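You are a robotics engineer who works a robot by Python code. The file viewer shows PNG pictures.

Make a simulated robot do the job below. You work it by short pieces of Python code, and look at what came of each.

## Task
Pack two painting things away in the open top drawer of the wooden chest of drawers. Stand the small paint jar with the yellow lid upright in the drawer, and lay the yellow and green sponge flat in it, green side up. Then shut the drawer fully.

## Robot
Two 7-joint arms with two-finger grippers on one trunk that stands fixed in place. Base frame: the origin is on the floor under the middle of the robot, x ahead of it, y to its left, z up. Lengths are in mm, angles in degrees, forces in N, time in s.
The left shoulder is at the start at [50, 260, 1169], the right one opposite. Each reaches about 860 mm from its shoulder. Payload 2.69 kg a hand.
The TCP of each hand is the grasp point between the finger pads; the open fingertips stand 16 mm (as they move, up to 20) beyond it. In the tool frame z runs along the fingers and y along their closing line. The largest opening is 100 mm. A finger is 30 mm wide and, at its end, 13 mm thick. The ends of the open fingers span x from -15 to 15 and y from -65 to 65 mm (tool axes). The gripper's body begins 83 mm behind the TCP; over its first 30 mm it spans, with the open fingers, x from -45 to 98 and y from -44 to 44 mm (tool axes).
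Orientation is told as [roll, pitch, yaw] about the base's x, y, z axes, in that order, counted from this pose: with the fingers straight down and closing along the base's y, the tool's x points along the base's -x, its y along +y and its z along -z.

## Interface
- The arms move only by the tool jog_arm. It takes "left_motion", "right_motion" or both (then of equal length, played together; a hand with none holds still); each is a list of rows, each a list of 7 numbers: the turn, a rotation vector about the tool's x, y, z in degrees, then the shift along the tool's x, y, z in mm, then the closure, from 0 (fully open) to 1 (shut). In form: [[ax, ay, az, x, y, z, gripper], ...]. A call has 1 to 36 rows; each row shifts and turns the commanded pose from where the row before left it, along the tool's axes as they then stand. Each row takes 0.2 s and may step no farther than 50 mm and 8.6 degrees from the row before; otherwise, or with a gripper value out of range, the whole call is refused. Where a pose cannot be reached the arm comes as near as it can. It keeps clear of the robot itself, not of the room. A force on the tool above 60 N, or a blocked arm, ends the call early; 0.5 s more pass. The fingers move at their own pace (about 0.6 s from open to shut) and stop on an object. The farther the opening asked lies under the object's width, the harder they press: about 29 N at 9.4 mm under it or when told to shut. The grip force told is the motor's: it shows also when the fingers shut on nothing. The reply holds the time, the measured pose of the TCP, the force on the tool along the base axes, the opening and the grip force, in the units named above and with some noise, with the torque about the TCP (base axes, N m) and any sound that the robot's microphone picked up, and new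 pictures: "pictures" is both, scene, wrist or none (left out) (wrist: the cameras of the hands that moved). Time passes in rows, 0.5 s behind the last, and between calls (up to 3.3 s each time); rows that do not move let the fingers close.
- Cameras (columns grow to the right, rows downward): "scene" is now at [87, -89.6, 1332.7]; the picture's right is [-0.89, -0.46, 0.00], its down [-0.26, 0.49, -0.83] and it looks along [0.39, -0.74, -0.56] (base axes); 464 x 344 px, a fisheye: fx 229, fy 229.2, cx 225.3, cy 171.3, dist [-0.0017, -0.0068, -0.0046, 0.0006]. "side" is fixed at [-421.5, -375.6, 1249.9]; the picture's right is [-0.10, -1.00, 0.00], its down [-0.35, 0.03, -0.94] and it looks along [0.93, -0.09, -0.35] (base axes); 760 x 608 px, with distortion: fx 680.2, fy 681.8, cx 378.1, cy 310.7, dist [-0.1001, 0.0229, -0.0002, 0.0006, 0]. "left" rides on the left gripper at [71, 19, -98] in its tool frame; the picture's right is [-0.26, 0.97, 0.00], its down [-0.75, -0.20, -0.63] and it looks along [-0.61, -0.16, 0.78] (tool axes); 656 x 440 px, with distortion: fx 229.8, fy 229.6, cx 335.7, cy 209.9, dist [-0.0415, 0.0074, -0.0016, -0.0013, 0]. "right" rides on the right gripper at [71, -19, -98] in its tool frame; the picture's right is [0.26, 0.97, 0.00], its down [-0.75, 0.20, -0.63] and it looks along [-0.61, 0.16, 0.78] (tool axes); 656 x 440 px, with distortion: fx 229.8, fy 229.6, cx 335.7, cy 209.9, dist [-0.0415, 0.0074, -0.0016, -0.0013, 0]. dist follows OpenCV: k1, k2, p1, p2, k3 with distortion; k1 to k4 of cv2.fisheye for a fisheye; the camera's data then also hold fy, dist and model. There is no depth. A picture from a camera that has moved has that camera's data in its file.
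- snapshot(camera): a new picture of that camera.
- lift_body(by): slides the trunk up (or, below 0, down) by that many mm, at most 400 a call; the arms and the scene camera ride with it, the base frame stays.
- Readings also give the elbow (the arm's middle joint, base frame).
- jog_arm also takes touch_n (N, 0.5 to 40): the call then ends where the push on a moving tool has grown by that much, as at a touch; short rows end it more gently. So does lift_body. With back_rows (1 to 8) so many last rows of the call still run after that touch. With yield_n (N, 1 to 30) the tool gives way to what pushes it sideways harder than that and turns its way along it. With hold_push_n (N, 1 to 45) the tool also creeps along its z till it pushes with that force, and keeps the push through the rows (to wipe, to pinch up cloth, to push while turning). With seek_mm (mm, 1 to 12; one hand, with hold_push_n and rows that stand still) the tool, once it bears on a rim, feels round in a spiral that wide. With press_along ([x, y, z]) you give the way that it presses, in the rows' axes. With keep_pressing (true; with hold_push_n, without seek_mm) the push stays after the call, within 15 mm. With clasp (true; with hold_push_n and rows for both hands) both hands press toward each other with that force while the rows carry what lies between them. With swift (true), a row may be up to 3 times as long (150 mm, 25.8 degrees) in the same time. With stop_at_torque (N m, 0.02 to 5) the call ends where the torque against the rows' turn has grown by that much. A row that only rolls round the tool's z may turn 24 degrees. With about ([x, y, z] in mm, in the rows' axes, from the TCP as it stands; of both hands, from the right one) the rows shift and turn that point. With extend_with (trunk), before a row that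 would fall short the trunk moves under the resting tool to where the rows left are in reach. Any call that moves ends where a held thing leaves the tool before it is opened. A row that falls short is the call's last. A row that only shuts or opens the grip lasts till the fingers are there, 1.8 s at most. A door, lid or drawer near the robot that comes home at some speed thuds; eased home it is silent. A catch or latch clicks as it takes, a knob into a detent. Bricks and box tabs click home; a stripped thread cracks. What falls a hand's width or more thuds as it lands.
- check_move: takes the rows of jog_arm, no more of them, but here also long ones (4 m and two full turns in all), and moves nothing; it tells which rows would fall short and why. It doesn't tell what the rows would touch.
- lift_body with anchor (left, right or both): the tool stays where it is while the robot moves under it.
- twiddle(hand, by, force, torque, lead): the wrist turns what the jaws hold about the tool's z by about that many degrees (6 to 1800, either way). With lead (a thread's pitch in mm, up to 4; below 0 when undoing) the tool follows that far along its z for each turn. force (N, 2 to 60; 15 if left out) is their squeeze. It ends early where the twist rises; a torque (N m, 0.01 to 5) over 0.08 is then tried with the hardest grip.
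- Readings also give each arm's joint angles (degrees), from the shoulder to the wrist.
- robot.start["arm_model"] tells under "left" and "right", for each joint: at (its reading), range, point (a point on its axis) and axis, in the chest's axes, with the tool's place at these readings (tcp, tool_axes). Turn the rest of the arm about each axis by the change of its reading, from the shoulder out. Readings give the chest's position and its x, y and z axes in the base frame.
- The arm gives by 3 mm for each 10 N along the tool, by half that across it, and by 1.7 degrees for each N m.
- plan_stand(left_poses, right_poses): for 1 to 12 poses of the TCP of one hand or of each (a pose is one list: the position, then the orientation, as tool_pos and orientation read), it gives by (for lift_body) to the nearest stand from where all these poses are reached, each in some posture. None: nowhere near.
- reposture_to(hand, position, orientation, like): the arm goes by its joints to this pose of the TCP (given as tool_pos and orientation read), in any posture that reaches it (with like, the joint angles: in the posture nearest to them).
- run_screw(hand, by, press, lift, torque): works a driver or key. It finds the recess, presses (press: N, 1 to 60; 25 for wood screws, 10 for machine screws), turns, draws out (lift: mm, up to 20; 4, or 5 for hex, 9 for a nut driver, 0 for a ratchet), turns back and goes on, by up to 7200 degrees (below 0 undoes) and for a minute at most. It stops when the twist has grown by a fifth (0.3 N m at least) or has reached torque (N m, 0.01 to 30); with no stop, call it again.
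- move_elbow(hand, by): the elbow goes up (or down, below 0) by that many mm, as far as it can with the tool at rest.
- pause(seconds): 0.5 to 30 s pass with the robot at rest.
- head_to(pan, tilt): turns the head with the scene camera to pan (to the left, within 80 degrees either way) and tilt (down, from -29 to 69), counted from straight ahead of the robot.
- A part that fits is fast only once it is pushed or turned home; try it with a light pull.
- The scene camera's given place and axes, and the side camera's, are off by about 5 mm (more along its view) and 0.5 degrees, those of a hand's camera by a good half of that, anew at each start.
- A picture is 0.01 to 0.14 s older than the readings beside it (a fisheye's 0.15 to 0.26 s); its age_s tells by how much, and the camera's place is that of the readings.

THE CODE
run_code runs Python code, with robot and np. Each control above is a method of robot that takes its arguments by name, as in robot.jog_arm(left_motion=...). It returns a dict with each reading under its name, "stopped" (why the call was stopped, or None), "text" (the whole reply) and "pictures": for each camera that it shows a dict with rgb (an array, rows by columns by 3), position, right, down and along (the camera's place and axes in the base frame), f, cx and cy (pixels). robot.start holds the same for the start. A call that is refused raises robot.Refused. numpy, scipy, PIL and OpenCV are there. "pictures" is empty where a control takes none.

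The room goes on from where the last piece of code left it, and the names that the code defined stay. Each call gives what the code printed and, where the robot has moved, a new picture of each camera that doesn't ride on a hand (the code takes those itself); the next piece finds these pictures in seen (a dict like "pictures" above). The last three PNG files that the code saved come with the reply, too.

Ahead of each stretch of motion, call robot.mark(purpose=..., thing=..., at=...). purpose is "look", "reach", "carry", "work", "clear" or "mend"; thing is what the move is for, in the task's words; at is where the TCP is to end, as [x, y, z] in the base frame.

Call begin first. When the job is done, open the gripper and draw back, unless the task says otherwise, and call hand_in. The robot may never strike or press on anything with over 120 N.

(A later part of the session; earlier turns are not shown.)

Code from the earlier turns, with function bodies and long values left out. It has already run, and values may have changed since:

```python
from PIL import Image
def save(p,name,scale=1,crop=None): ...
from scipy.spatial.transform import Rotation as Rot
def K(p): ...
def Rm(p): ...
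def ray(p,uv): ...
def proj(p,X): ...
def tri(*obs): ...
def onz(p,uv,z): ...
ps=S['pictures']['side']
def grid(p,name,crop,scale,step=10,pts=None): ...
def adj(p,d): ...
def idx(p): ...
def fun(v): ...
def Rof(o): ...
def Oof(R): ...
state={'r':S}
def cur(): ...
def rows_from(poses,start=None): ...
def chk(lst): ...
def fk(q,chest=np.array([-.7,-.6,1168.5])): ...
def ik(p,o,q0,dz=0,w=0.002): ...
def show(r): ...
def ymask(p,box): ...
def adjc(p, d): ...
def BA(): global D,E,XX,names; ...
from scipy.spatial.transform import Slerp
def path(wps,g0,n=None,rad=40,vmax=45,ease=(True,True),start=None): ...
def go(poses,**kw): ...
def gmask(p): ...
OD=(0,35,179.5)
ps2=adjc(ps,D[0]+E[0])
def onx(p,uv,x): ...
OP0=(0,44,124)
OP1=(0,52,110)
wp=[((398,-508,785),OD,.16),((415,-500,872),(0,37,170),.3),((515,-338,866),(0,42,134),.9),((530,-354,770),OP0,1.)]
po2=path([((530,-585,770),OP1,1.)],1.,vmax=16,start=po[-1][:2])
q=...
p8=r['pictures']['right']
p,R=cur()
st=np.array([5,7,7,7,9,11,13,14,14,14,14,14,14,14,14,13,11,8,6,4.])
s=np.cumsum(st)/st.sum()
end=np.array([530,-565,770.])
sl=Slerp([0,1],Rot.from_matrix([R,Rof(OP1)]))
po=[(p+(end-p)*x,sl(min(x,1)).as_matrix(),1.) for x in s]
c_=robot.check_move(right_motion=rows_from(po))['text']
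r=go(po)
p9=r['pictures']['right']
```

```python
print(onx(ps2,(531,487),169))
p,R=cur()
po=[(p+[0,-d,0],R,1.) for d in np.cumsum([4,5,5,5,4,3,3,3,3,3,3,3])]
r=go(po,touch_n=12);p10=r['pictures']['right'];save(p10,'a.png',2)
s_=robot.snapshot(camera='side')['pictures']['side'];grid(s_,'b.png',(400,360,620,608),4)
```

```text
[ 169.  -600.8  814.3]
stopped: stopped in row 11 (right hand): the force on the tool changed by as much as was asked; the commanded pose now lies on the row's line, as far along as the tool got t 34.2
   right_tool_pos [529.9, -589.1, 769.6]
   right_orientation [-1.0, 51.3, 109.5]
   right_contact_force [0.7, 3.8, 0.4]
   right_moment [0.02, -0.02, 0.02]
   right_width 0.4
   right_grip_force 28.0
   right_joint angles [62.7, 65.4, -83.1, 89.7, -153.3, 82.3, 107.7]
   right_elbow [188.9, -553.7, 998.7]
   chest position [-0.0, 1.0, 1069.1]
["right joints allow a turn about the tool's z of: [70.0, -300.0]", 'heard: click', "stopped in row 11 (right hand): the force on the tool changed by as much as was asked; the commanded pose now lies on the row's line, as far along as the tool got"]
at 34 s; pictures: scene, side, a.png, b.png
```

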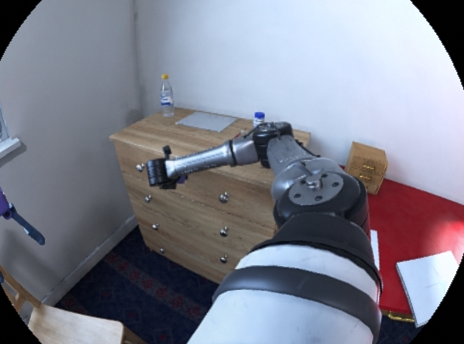

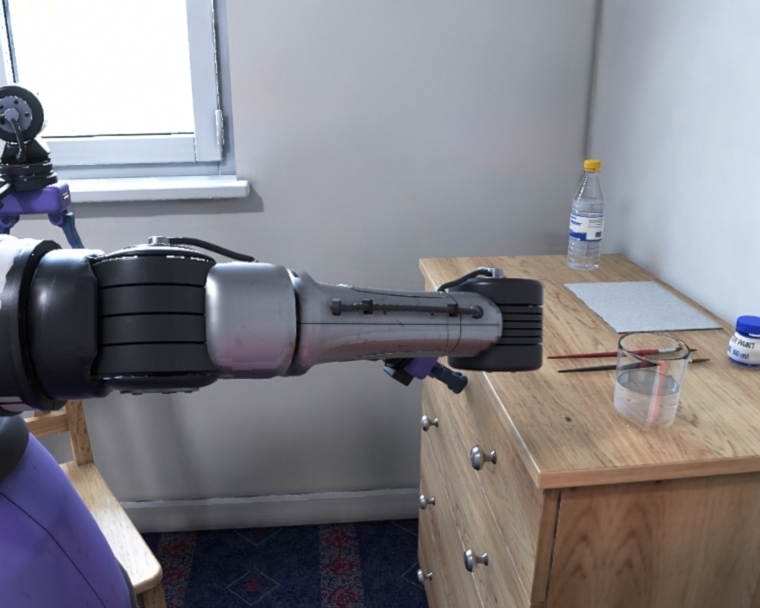

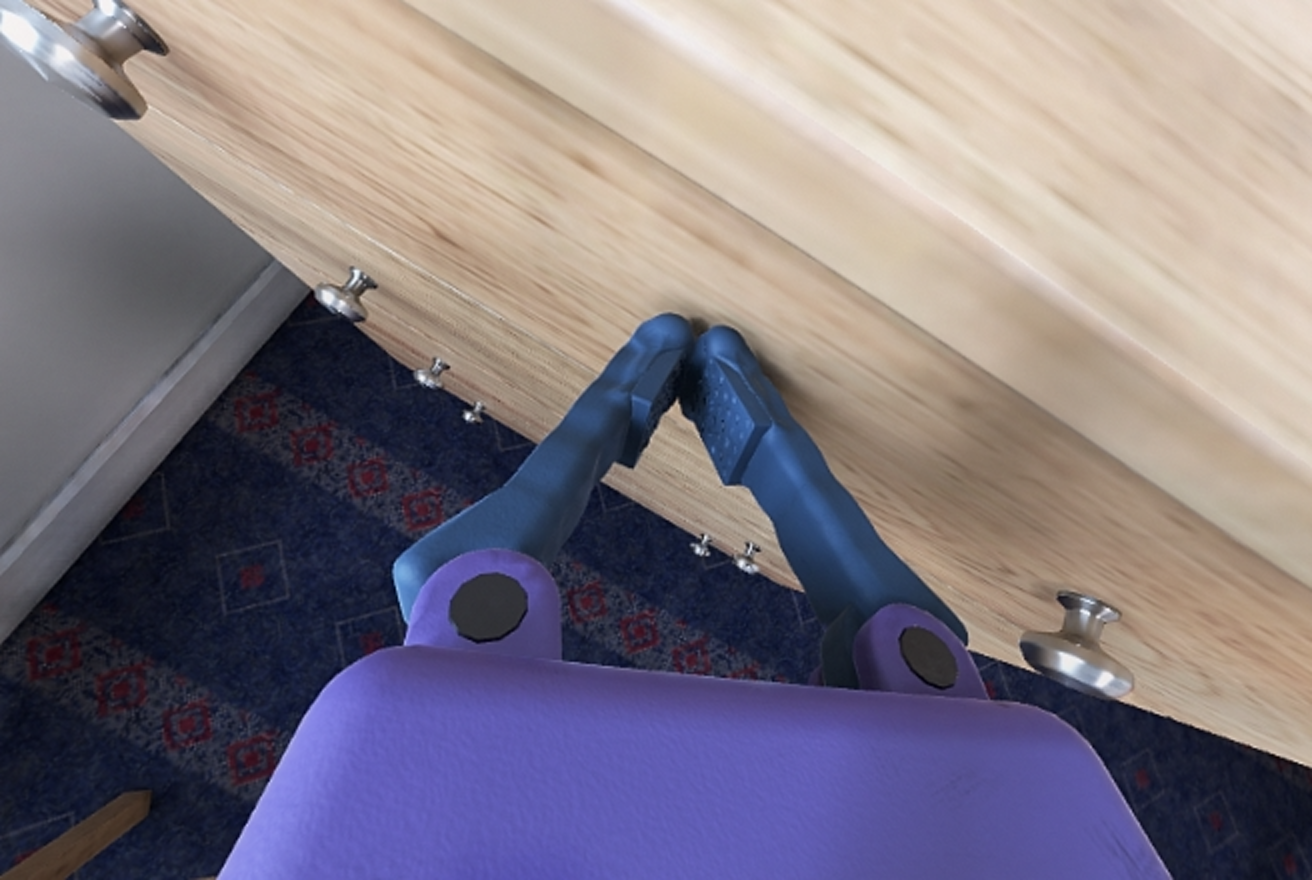

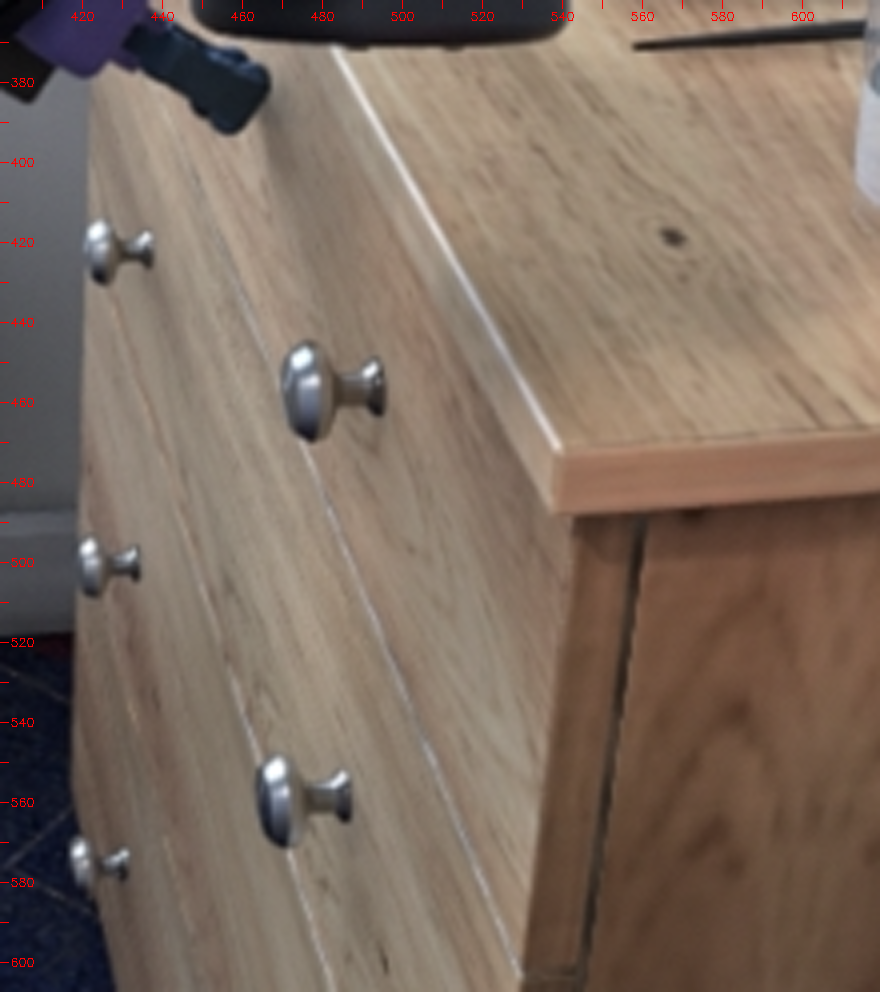

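```python
k1=onx(ps2,(476,457),350);k2=onx(ps2,(469,559.5),350);print(k1,k2)
assert abs(k1[1]-k2[1])<2
po=path([((522,-545,780),OP1,.9),((500,-450,830),(0,48,116),0.)],1.,rad=[25],vmax=32)
robot.mark(purpose='clear',thing='top drawer',at=[500,-450,830])
r=go(po);save(r['pictures']['right'],'a.png',1.5)
s_=robot.snapshot(camera='side')['pictures']['side'];grid(s_,'b.png',(400,360,620,608),4)
Image.fromarray(np.hstack([ps['rgb'][140:480,400:],s_['rgb'][140:480,400:]])).resize((1440,680)).save('c.png')
```

```text
[ 350.  -587.2  737.4] [ 350.  -586.9  561.4]
stopped: None t 36.3
   right_tool_pos [495.7, -449.8, 828.4]
   right_orientation [0.6, 48.8, 115.7]
   right_contact_force [0.1, 0.6, 0.0]
   right_moment [0.04, -0.01, -0.02]
   right_width 100.1
   right_grip_force 0.1
   right_joint angles [67.1, 61.6, -81.0, 111.5, -148.8, 103.9, 111.3]
   right_elbow [213.4, -540.0, 1003.5]
   chest position [-0.1, 0.8, 1069.3]
["right joints allow a turn about the tool's z of: [70.0, -300.0]"]
at 36 s; pictures: scene, side, a.png, b.png, c.png
```

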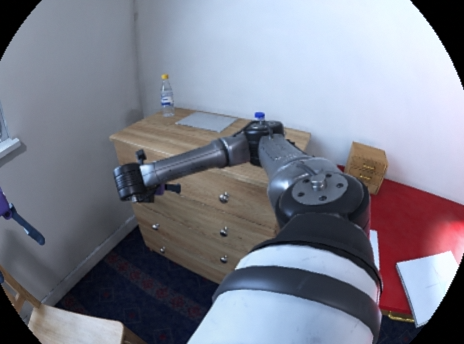

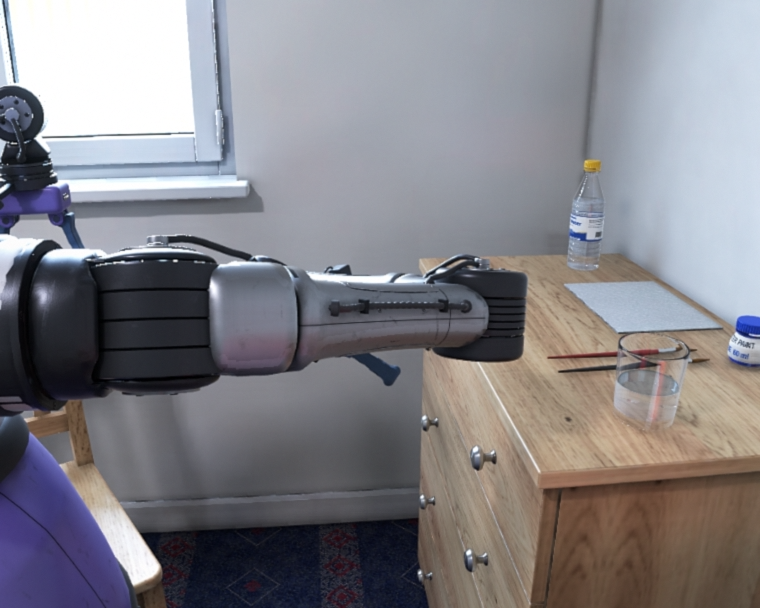

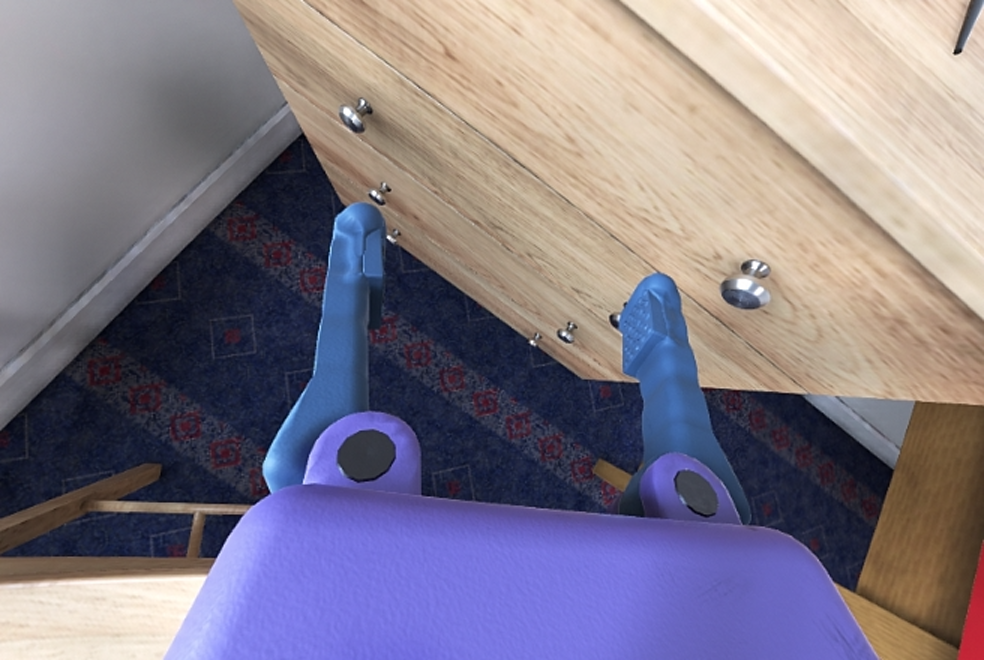

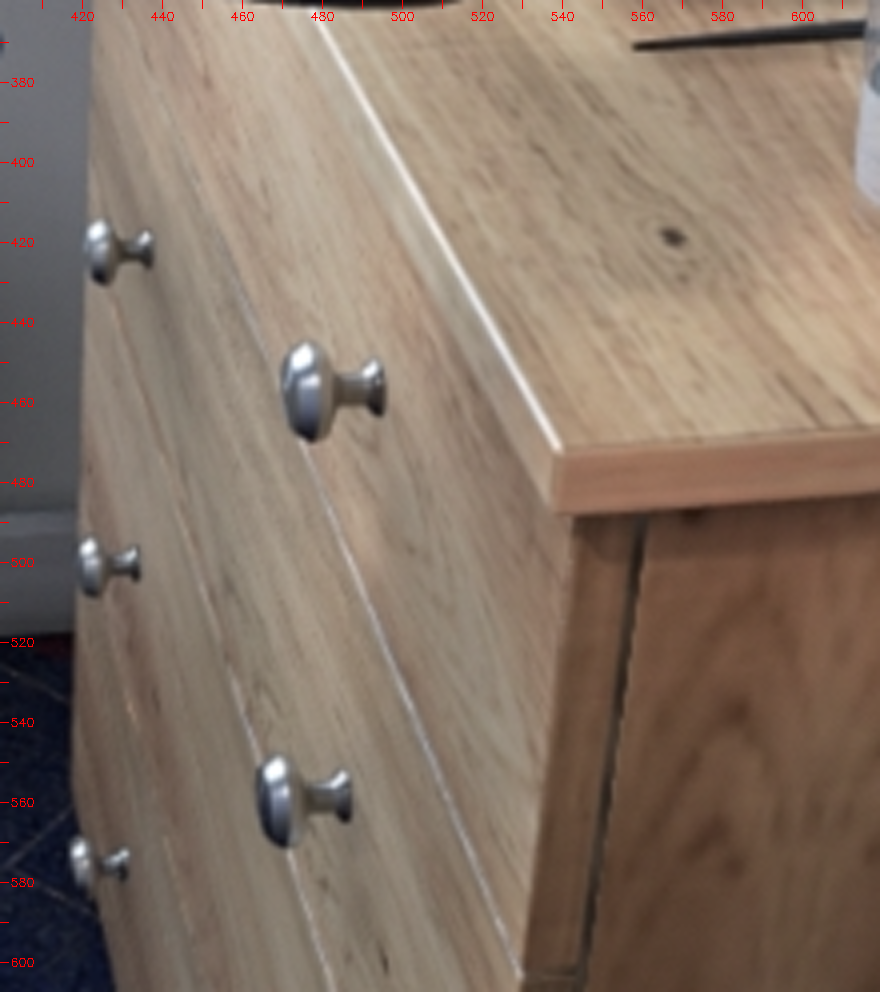

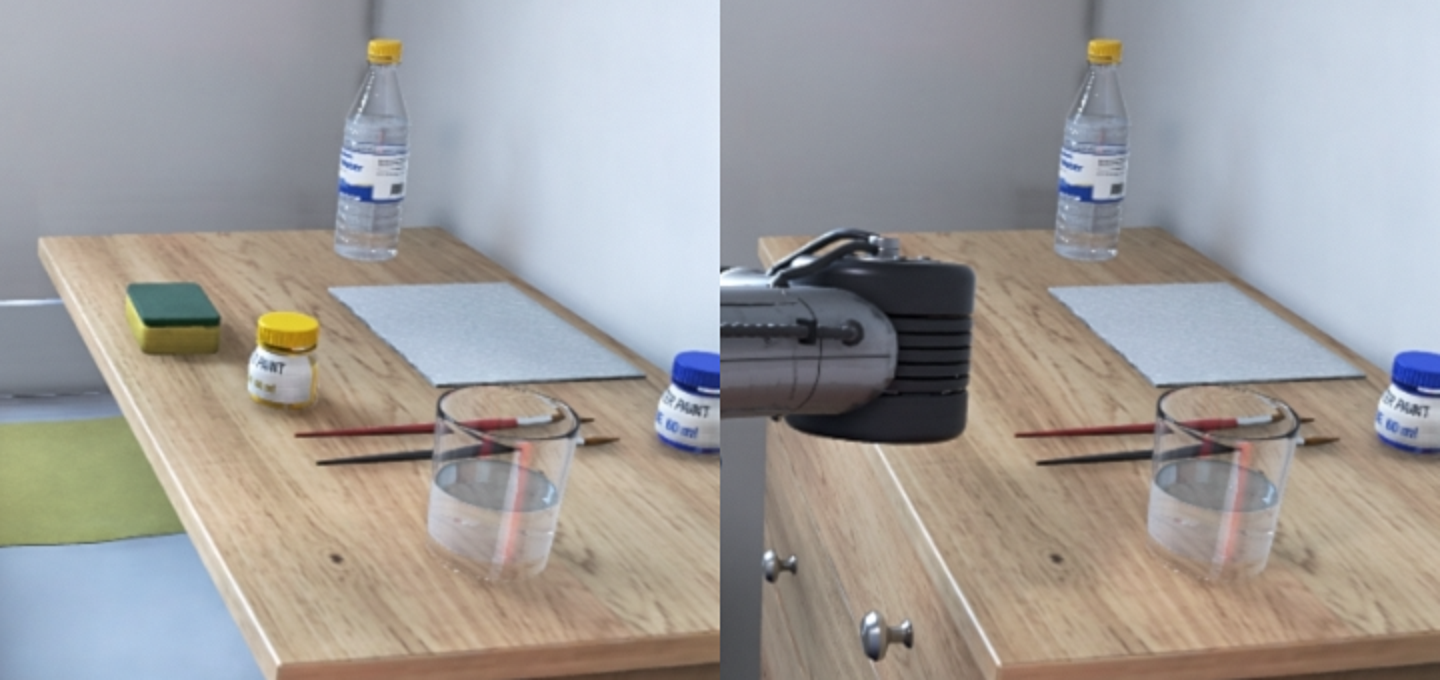

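Request:
hand_in()

```text
Handed in.
```

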